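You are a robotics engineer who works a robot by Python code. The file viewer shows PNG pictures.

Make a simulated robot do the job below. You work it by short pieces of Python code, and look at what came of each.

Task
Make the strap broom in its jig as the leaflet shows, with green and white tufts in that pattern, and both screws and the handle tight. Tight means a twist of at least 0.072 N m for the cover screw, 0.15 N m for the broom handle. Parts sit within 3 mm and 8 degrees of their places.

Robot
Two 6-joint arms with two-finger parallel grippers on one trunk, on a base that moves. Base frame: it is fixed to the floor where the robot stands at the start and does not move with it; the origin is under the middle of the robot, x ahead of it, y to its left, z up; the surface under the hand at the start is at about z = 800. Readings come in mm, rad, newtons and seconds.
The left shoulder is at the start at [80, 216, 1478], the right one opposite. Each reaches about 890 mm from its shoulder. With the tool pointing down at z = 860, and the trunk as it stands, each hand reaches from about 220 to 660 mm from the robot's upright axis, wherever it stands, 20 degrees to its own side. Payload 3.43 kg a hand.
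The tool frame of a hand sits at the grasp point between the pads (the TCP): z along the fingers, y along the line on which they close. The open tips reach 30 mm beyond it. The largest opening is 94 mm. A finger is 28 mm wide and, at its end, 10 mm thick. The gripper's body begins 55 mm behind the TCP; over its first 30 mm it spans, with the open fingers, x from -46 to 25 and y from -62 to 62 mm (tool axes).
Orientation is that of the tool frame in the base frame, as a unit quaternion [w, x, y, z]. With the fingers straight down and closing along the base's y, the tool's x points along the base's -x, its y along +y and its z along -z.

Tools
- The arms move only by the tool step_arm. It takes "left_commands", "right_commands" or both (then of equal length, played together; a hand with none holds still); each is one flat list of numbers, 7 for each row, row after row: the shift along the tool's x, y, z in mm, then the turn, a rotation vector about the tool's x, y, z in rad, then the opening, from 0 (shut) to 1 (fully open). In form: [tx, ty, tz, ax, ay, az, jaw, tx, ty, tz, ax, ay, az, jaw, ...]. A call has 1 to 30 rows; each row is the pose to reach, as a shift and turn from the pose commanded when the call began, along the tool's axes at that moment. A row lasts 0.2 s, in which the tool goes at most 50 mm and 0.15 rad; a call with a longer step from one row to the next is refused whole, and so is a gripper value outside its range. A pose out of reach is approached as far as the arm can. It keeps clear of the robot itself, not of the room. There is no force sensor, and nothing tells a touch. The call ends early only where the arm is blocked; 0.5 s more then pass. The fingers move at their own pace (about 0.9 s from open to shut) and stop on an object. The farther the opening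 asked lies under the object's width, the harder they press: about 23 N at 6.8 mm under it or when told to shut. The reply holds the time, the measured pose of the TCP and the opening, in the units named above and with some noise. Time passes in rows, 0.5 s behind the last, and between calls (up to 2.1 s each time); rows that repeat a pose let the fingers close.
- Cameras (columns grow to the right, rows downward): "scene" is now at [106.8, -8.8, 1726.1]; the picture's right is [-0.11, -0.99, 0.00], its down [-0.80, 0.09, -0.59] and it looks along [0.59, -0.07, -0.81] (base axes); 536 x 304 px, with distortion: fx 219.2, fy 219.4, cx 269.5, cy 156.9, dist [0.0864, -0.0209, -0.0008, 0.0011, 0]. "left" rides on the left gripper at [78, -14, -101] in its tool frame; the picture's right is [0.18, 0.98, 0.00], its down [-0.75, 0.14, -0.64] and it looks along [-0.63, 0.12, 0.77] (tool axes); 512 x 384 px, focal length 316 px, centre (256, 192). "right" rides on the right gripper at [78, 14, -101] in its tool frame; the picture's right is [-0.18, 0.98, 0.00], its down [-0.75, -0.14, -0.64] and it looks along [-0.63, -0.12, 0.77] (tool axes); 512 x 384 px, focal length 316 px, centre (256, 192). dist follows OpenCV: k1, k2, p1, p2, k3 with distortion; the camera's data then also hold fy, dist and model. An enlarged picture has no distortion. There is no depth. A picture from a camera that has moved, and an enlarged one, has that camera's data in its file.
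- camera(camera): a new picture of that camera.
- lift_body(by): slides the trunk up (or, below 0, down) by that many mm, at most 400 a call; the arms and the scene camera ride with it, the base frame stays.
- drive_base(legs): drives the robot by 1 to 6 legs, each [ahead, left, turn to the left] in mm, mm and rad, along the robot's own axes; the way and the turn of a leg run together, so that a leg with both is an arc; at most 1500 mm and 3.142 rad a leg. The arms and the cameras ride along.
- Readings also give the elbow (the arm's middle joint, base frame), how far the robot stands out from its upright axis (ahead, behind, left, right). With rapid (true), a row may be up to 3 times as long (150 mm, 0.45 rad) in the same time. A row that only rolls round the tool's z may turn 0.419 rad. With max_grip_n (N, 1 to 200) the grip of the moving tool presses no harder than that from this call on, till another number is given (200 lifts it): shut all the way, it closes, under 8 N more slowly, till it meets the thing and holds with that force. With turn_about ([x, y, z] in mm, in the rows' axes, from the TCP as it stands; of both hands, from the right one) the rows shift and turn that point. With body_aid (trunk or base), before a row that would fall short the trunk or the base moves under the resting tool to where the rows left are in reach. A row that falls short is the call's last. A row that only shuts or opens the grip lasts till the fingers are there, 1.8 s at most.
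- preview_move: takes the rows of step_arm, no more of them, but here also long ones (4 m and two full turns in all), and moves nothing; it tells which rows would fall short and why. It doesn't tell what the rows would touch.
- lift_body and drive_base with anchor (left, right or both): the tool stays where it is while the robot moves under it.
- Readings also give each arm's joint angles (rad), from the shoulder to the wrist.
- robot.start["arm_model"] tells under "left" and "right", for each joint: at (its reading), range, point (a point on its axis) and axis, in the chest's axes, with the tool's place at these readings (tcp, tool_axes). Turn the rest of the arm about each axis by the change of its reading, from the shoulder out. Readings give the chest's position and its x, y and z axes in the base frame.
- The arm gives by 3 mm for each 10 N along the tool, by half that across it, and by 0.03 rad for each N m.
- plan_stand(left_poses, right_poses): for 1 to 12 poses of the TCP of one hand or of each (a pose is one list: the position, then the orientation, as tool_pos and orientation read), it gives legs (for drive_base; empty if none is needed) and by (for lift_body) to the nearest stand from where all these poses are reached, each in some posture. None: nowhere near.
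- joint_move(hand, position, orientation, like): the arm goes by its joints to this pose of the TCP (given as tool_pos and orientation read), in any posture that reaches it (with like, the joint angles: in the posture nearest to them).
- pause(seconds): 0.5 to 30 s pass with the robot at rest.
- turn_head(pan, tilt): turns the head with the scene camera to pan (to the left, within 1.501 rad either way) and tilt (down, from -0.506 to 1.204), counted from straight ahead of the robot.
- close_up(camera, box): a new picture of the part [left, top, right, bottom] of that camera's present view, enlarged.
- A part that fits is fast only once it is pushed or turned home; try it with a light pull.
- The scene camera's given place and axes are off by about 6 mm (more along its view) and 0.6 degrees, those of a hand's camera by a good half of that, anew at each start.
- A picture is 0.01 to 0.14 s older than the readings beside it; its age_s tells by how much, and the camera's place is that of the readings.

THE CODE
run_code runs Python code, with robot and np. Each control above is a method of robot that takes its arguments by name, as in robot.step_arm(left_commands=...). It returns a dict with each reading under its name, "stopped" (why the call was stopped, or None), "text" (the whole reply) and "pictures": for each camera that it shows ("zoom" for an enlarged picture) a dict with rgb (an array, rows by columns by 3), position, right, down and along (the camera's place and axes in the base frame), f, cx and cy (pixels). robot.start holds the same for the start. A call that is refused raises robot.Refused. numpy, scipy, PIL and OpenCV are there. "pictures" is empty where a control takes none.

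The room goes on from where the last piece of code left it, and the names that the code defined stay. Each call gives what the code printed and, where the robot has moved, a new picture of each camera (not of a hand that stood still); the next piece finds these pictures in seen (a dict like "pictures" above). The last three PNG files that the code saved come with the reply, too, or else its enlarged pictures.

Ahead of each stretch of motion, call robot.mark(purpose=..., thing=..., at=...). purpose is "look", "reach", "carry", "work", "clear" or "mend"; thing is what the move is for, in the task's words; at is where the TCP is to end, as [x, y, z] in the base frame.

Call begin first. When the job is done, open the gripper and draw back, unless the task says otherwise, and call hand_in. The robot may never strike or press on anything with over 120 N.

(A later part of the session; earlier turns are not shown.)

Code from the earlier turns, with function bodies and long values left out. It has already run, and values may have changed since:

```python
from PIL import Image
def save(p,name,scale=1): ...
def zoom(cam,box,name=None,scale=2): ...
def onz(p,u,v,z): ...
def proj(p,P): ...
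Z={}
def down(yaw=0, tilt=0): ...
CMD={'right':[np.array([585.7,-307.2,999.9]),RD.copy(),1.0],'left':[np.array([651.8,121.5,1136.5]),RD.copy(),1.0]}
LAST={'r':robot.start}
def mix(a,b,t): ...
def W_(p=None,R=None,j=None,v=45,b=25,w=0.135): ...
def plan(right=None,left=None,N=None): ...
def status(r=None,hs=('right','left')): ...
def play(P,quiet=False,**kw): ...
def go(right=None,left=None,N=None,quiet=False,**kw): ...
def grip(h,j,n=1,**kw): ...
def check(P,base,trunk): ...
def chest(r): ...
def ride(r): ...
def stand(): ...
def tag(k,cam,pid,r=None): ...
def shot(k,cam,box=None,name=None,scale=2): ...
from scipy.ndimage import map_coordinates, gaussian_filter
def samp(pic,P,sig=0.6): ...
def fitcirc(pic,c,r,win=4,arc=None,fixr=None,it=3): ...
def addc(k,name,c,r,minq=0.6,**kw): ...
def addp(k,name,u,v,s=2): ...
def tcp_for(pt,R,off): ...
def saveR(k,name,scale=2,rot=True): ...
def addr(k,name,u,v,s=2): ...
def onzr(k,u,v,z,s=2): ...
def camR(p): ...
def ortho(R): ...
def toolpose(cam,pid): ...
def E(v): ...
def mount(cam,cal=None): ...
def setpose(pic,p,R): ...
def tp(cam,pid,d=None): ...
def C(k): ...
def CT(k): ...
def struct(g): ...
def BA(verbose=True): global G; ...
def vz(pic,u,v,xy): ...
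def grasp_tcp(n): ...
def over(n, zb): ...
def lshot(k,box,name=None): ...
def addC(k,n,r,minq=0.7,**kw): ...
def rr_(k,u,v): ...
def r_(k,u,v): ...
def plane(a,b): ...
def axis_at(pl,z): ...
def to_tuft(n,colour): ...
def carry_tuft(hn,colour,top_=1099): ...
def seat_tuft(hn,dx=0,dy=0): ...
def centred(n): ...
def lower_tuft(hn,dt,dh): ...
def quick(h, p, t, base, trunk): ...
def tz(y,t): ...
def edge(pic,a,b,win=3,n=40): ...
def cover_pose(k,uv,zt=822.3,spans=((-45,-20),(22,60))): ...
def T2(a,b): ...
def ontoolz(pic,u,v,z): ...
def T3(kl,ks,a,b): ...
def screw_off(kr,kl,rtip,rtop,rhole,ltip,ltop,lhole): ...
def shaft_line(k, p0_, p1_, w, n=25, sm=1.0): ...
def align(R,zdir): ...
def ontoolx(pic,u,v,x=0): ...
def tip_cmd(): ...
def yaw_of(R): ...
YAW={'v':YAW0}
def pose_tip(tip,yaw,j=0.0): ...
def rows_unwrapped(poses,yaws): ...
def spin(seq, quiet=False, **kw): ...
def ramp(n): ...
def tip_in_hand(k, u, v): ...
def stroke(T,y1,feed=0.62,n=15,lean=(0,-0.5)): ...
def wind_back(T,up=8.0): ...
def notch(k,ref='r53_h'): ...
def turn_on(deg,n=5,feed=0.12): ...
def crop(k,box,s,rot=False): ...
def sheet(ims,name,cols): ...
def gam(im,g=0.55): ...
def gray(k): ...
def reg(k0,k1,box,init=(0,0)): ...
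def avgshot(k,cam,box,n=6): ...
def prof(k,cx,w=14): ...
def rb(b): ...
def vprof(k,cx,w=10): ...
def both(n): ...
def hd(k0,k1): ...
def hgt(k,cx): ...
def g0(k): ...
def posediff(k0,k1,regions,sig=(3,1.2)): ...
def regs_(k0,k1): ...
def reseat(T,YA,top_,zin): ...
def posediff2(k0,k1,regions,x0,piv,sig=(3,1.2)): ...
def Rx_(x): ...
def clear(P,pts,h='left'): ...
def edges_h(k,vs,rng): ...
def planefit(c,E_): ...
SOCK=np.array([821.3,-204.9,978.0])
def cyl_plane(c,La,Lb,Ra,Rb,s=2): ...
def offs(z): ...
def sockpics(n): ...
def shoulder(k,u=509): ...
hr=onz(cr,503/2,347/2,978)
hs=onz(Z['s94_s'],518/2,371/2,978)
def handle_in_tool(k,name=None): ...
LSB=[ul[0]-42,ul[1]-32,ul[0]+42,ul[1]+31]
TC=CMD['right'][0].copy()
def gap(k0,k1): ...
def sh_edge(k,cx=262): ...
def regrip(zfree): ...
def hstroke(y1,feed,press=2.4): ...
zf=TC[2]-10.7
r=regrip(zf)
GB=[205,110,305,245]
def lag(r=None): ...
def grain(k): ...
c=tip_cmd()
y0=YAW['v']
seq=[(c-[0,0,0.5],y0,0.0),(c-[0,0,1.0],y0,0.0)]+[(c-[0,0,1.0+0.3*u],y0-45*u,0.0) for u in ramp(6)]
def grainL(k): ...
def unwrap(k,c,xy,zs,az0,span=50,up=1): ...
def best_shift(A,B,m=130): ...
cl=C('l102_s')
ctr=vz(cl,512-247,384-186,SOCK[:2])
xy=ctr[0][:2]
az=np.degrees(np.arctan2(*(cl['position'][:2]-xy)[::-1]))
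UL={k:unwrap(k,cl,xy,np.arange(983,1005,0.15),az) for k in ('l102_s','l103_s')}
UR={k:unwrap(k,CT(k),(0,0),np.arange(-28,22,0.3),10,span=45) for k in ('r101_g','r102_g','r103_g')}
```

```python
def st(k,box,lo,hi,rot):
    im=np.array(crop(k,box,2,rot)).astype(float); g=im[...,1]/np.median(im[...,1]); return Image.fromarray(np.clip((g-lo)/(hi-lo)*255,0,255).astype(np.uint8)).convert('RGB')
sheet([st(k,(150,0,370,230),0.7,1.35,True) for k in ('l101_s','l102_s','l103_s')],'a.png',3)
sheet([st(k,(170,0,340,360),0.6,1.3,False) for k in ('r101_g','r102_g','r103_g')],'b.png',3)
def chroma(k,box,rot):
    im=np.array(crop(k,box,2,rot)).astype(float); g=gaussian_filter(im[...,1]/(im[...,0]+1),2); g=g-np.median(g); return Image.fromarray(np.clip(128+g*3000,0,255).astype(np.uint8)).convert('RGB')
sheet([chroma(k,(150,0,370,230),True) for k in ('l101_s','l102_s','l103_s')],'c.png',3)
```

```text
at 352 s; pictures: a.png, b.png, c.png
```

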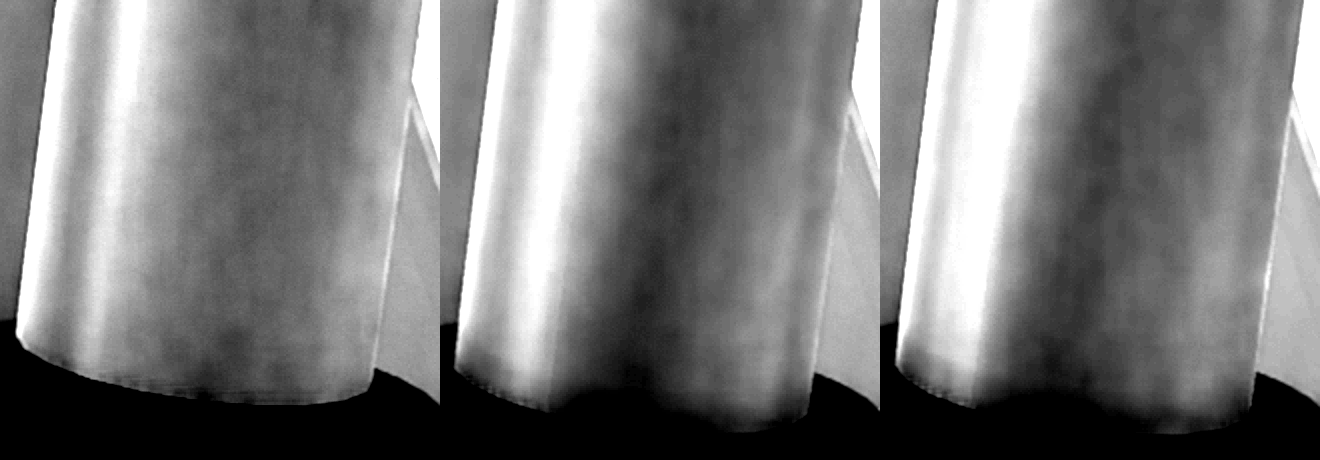

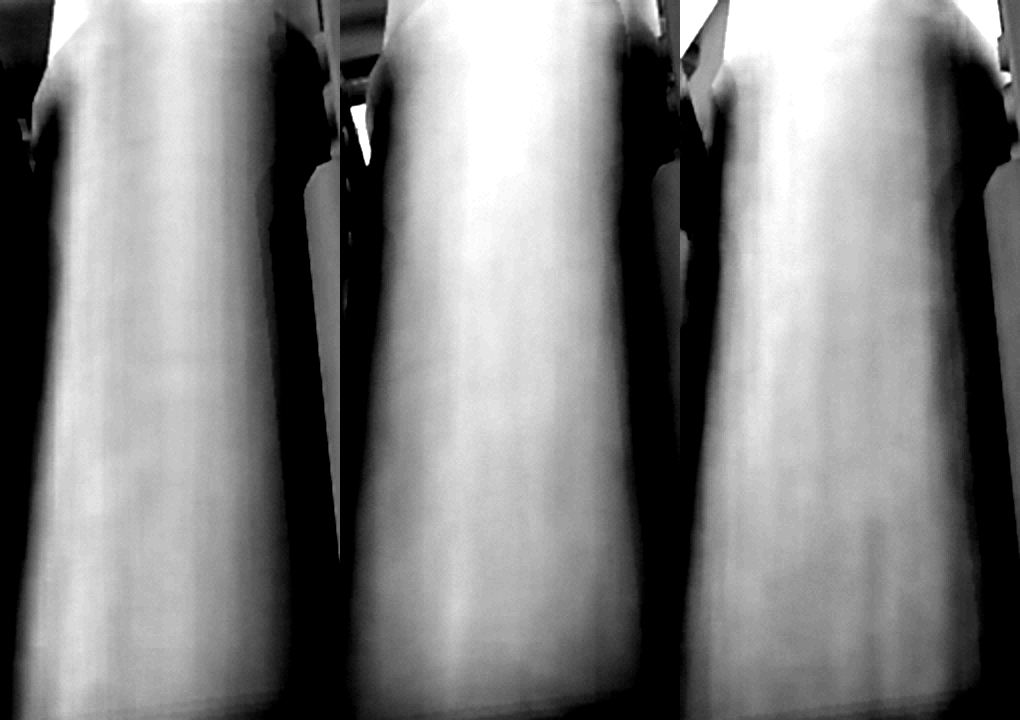

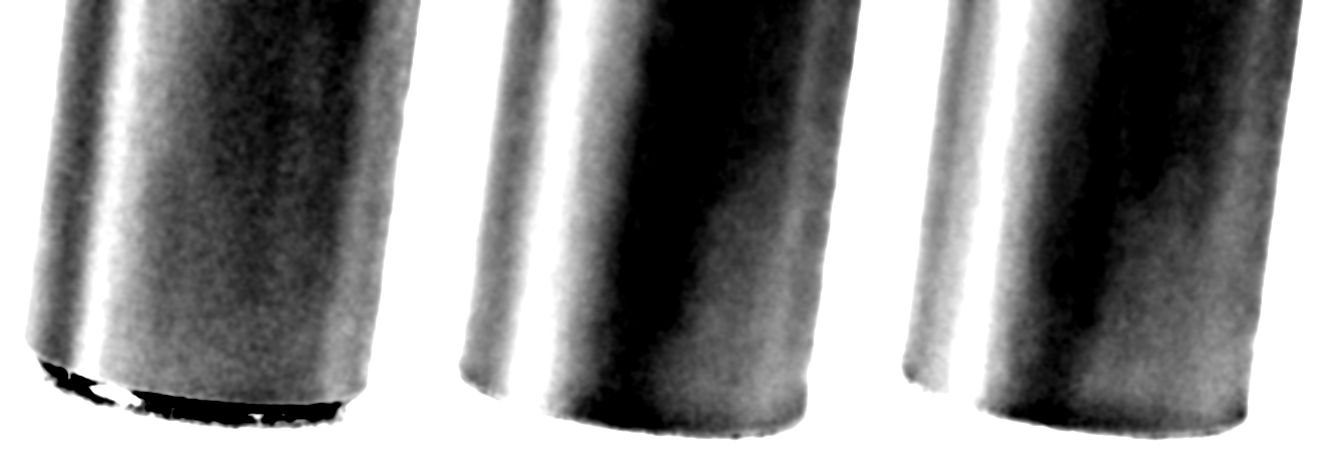

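```python
c=tip_cmd(); y0=YAW['v']
spin([(c,y0-45*u,0.0) for u in ramp(5)])
print('lag',lag())
avgshot('l104_s','left',LSB,10); print(sh_edge('l104_s')); avgshot('r104_g','right',GB,8); avgshot('r104_f','right',[0,0,512,384],6)
sheet([st(k,(150,0,370,230),0.7,1.35,True) for k in ('l102_s','l103_s','l104_s')]+[chroma(k,(150,0,370,230),True) for k in ('l102_s','l103_s','l104_s')],'a.png',3)
save(Z['r104_f'],'b.png',2)
```

```text
right pos [ 821.8 -204.1 1202. ] d [ 1.63  0.56 -3.6 ] drot [-0.16 -0.    0.27] w 24.3 q [-0.527, 1.101, 0.0, 0.681, -0.002, -1.784, 1.901]
t 353.5 trunk [-839.0, 1.0] stopped None
lag 0.004747206261954906
(np.float64(214.94396617569555), np.float64(374.2661459161842), np.float64(22.128080519512313))
at 354 s; pictures: scene, right, a.png, b.png
```

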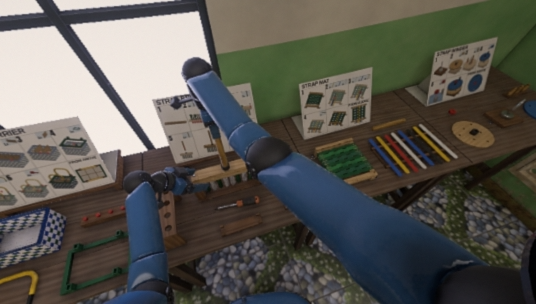

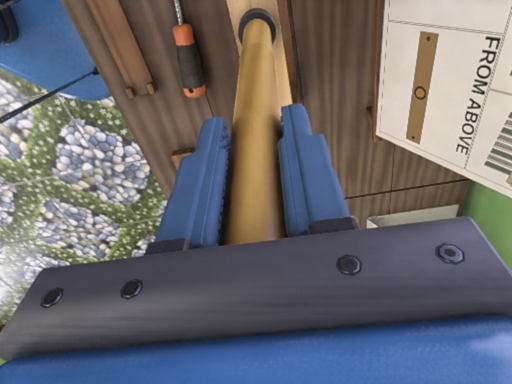

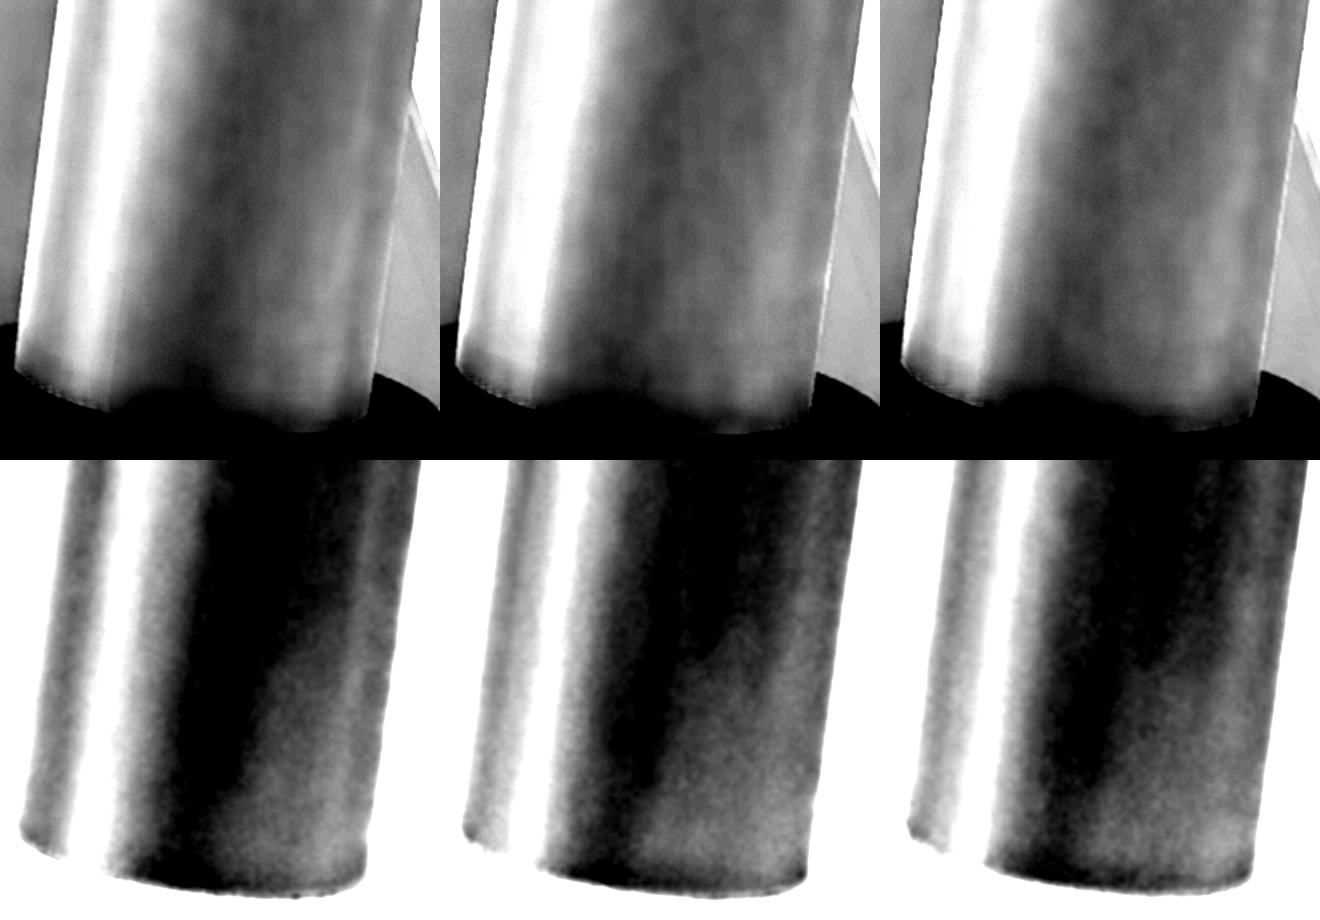

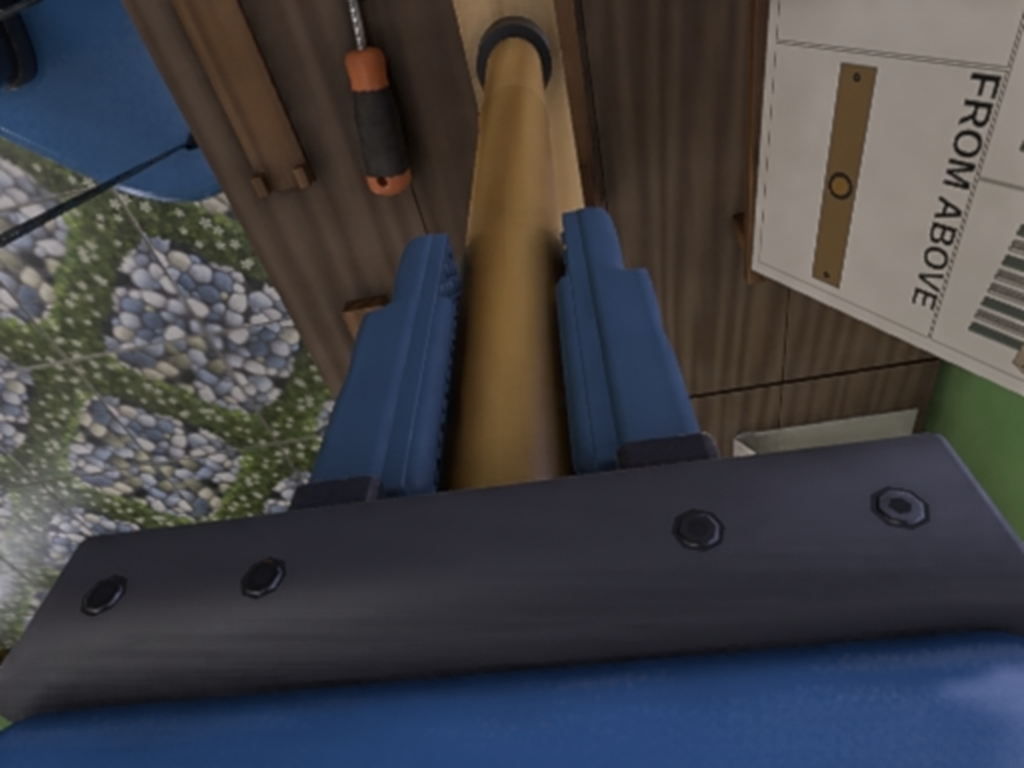

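```python
robot.mark(purpose='clear',thing='broom handle',at=[float(x) for x in CMD['right'][0]])
c=tip_cmd(); y0=YAW['v']
spin([(c,y0,0.62)])
print('lag',lag())
avgshot('r105_f','right',[0,0,512,384],6); save(Z['r105_f'],'b.png',2)
regs=[((90,5,165,100),803),((315,5,365,95),799.6),((5,5,60,60),250),((10,120,110,230),0)]
def posediff3(k0,k1,regs,piv):
    return posediff2(k0,k1,regs,np.zeros(6),piv)
c0=C('r104_f'); lz=onz(c0,430,90,880)
print(posediff3('r104_f','r105_f',regs,[821,-205,1202]))
print(posediff3('r104_f','r105_f',[regs[0],regs[1],regs[3]],[821,-205,1202]))
print(handle_in_tool('r105_h'))
shot('l105','left',None); saveR('l105','a.png')
```

```text
right pos [ 822.3 -205.9 1200.5] d [ 2.13 -1.24 -5.1 ] drot [-0.09  0.24 -0.22] w 58.4 q [-0.527, 1.107, 0.0, 0.668, -0.002, -1.777, 1.909]
t 354.3 trunk [-839.0, 1.0] stopped None
lag -0.003351557891873691
[ 1.45  0.1  -0.48  0.03  0.23 -8.23]
[ 1.42  0.1  -0.52 -0.07  0.17 -8.32]
[-2.78 -2.29]
at 354 s; pictures: scene, right, b.png, a.png
```

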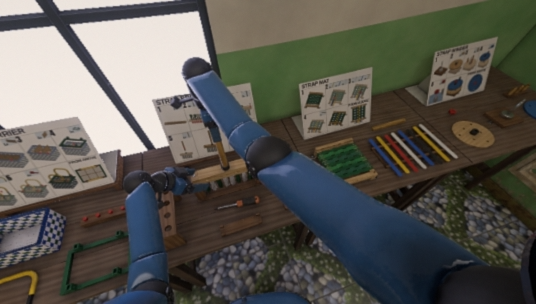

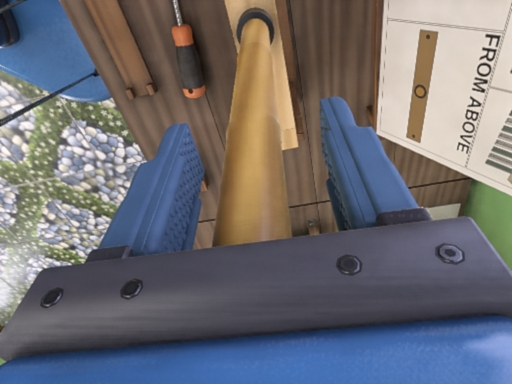

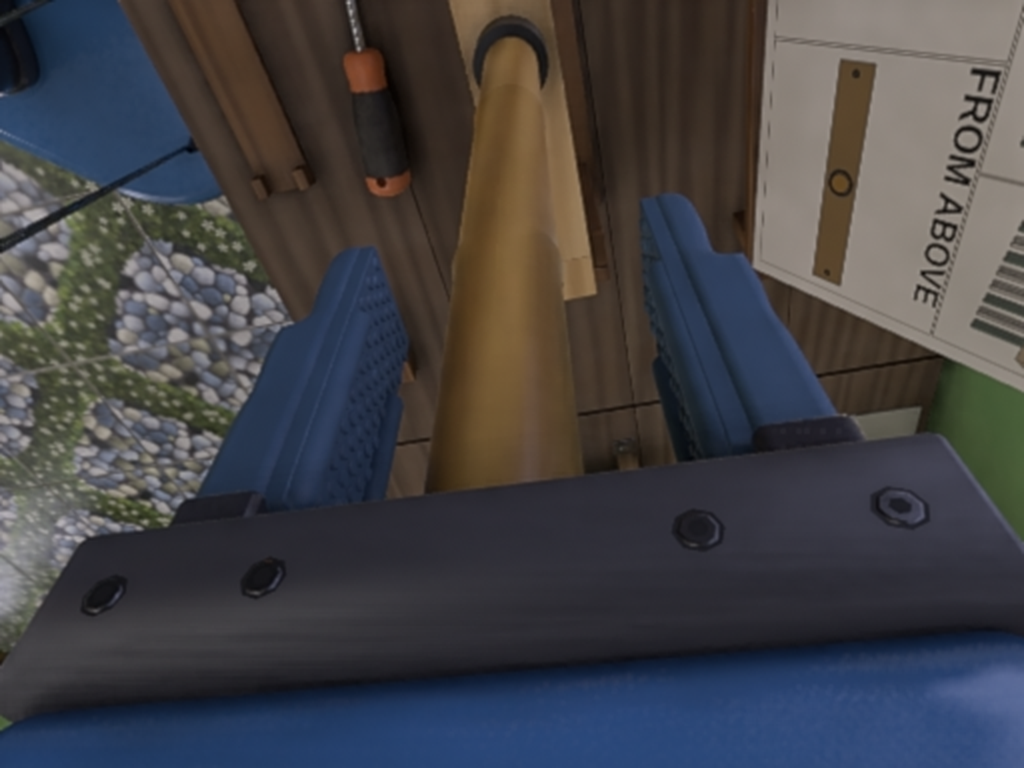

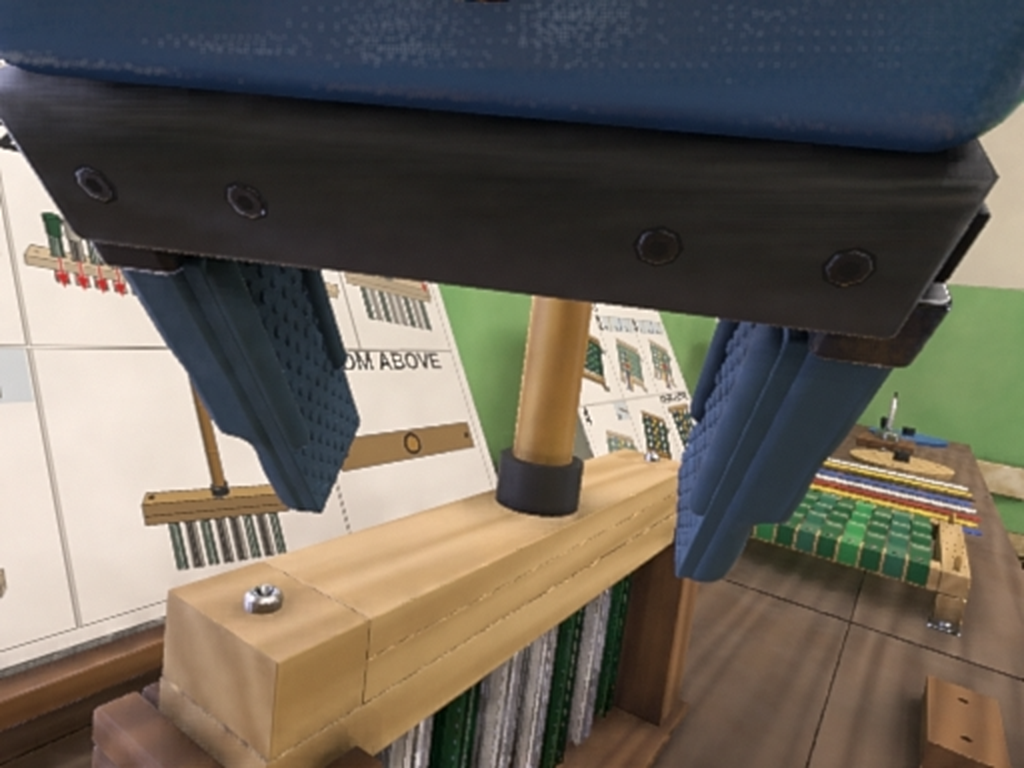

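```python
p0,R0,_=CMD['right']; pE=p0+[32,-165,14]
pLE=np.array([690.,-55,1030]); RLE=down(-48,30)
robot.mark(purpose='clear',thing='finished broom',at=[float(x) for x in pE])
P=plan(right=[W_(p0+[0,-42,14],R0,0.7,v=20,b=18),W_(pE,R0,1.0,v=32)],left=[W_(pLE,RLE,1.0,v=20)])
check(P,*stand()); print(np.round([p for p,R,j in P['right']]))
clear(P,{'f1':[14,57,30],'f2':[14,-57,30],'cam':[100,-14,-95]})
play(P)
shot('l106','left',None); saveR('l106','a.png')
Z['s106']=zoom('scene',[140,90,320,240]); save(Z['s106'],'b.png',2)
shot('s106f','scene',None,'c.png',2)
```

```text
right 8 rows; worst margin 0.09 j5 at [ 827.65 -275.42 1219.6 ] err 0.0 max dq 0.09 end q [-0.27  1.06  0.    0.83  0.   -1.88  1.65]
left 8 rows; worst margin 0.45 j5 at [ 690.  -55. 1030.] err 0.0 max dq 0.05 end q [ 0.26 -0.01  0.    1.89  0.42 -1.56 -0.88]
[[ 820. -213. 1208.]
 [ 820. -229. 1214.]
 [ 822. -249. 1219.]
 [ 828. -275. 1220.]
 [ 835. -302. 1220.]
 [ 842. -329. 1220.]
 [ 849. -356. 1220.]
 [ 852. -370. 1220.]]
f1 jig 29 at [801. -62. 991.] lowest 991
f2 jig 86 at [ 704. -120.  991.] lowest 991
cam jig 148 at [ 665.   28. 1026.] lowest 1026
right pos [ 853.3 -369.6 1216.8] d [ 1.13  0.06 -2.8 ] drot [ 0.08 -0.08 -0.22] w 94.1 q [-0.269, 1.065, 0.0, 0.803, 0.002, -1.866, 1.653]
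left pos [ 692.6  -56.4 1026. ] d [ 2.6 -1.4 -4. ] drot [ 0.1  -0.   -0.23] w 94.1 q [0.265, 0.0, 0.0, 1.873, 0.419, -1.55, -0.89]
t 357.0 trunk [-839.0, 1.0] stopped None
at 357 s; pictures: scene, right, left, a.png, b.png, c.png
```

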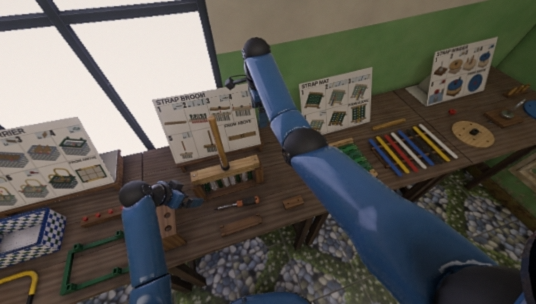

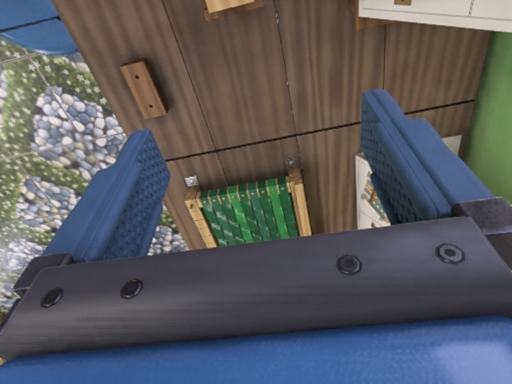

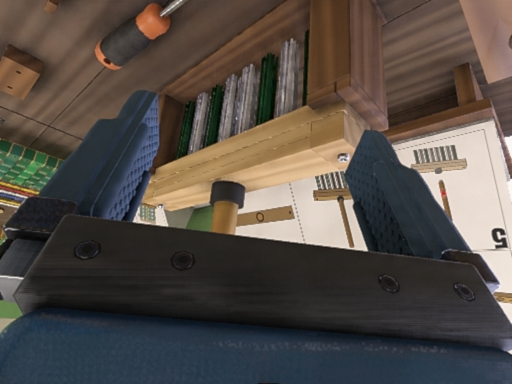

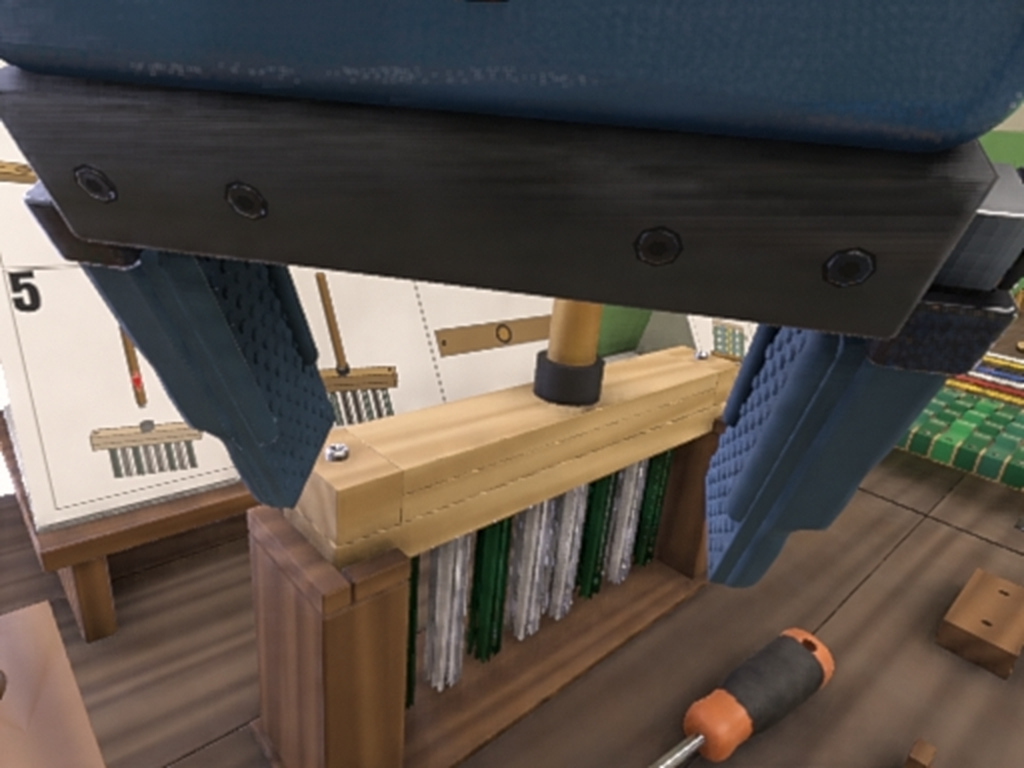

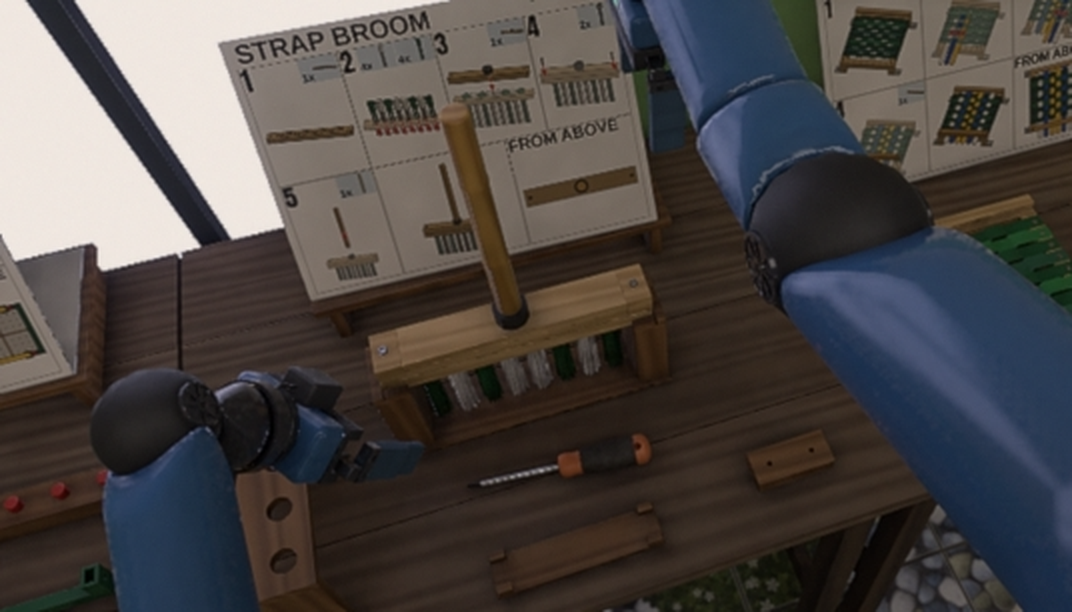

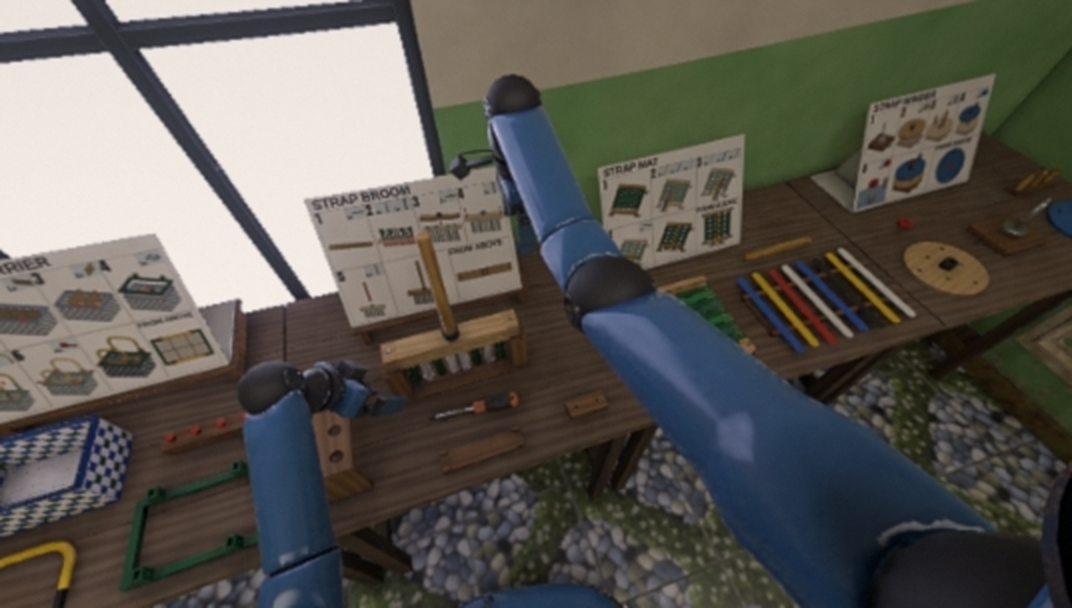

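```python
c=C('l106'); ims=[]
for i,(X,w) in enumerate((([811.6,-73.4,945],110),([828,-337,945],64),([821,-205,975],80))):
    u=proj(c,X); avgshot('l107_%d'%i,'left',[u[0]-w/2,u[1]-w*3/8,u[0]+w/2,u[1]+w*3/8],3); ims.append(crop('l107_%d'%i,(0,0,512,384),1,True))
avgshot('l107_3','left',[150,20,350,170],3); ims.append(crop('l107_3',(0,0,512,384),1,True))
sheet(ims,'a.png',2)
z=zoom('scene',[172,100,262,150]); save(z,'b.png',2)
s=Z['s106']; off=np.r_[hs[:2]-hr[:2],0]
print('screwdriver tip',onz(s,470/2,487/2,803)-off,'butt',onz(s,650/2,448/2,818)-off)
print('handle top',vz(s,456/2,112/2,hs[:2]))
```

```text
screwdriver tip [ 715.13 -114.84  803.  ] butt [ 700.25 -317.49  818.  ]
handle top (array([ 826.22, -202.37, 1248.8 ]), np.float64(1.924550684244669))
at 357 s; pictures: a.png, b.png
```

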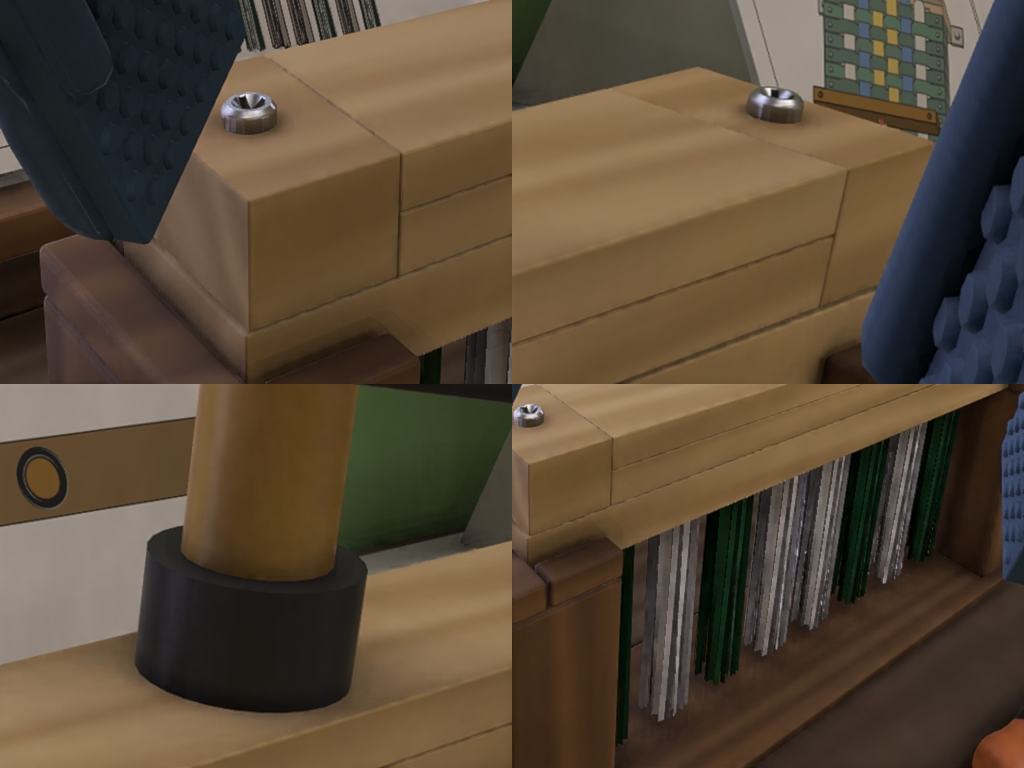

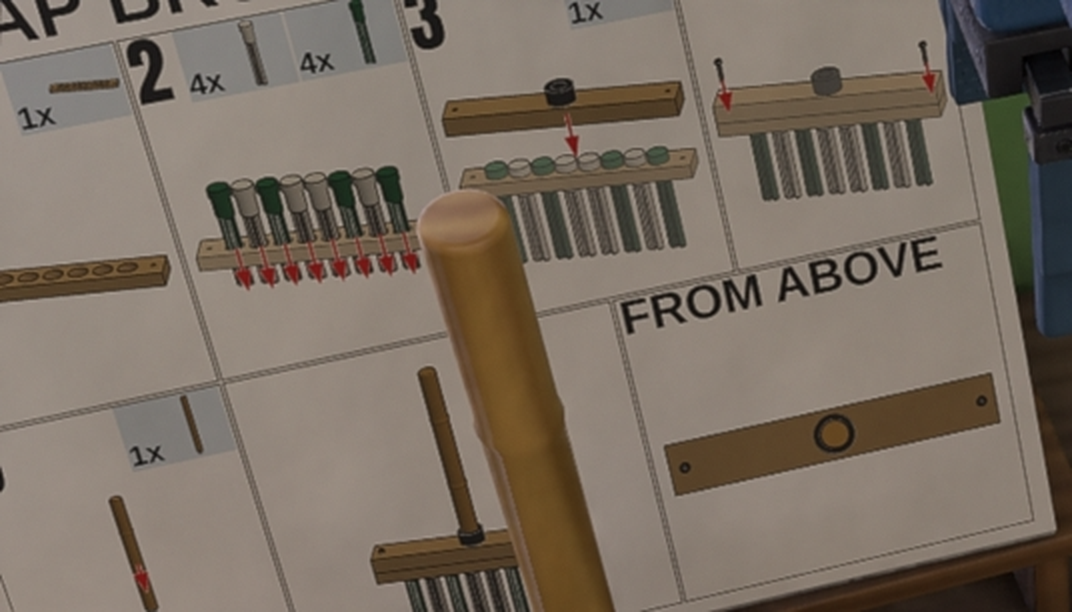

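Request:
hand_in()

```text
Handed in.
```

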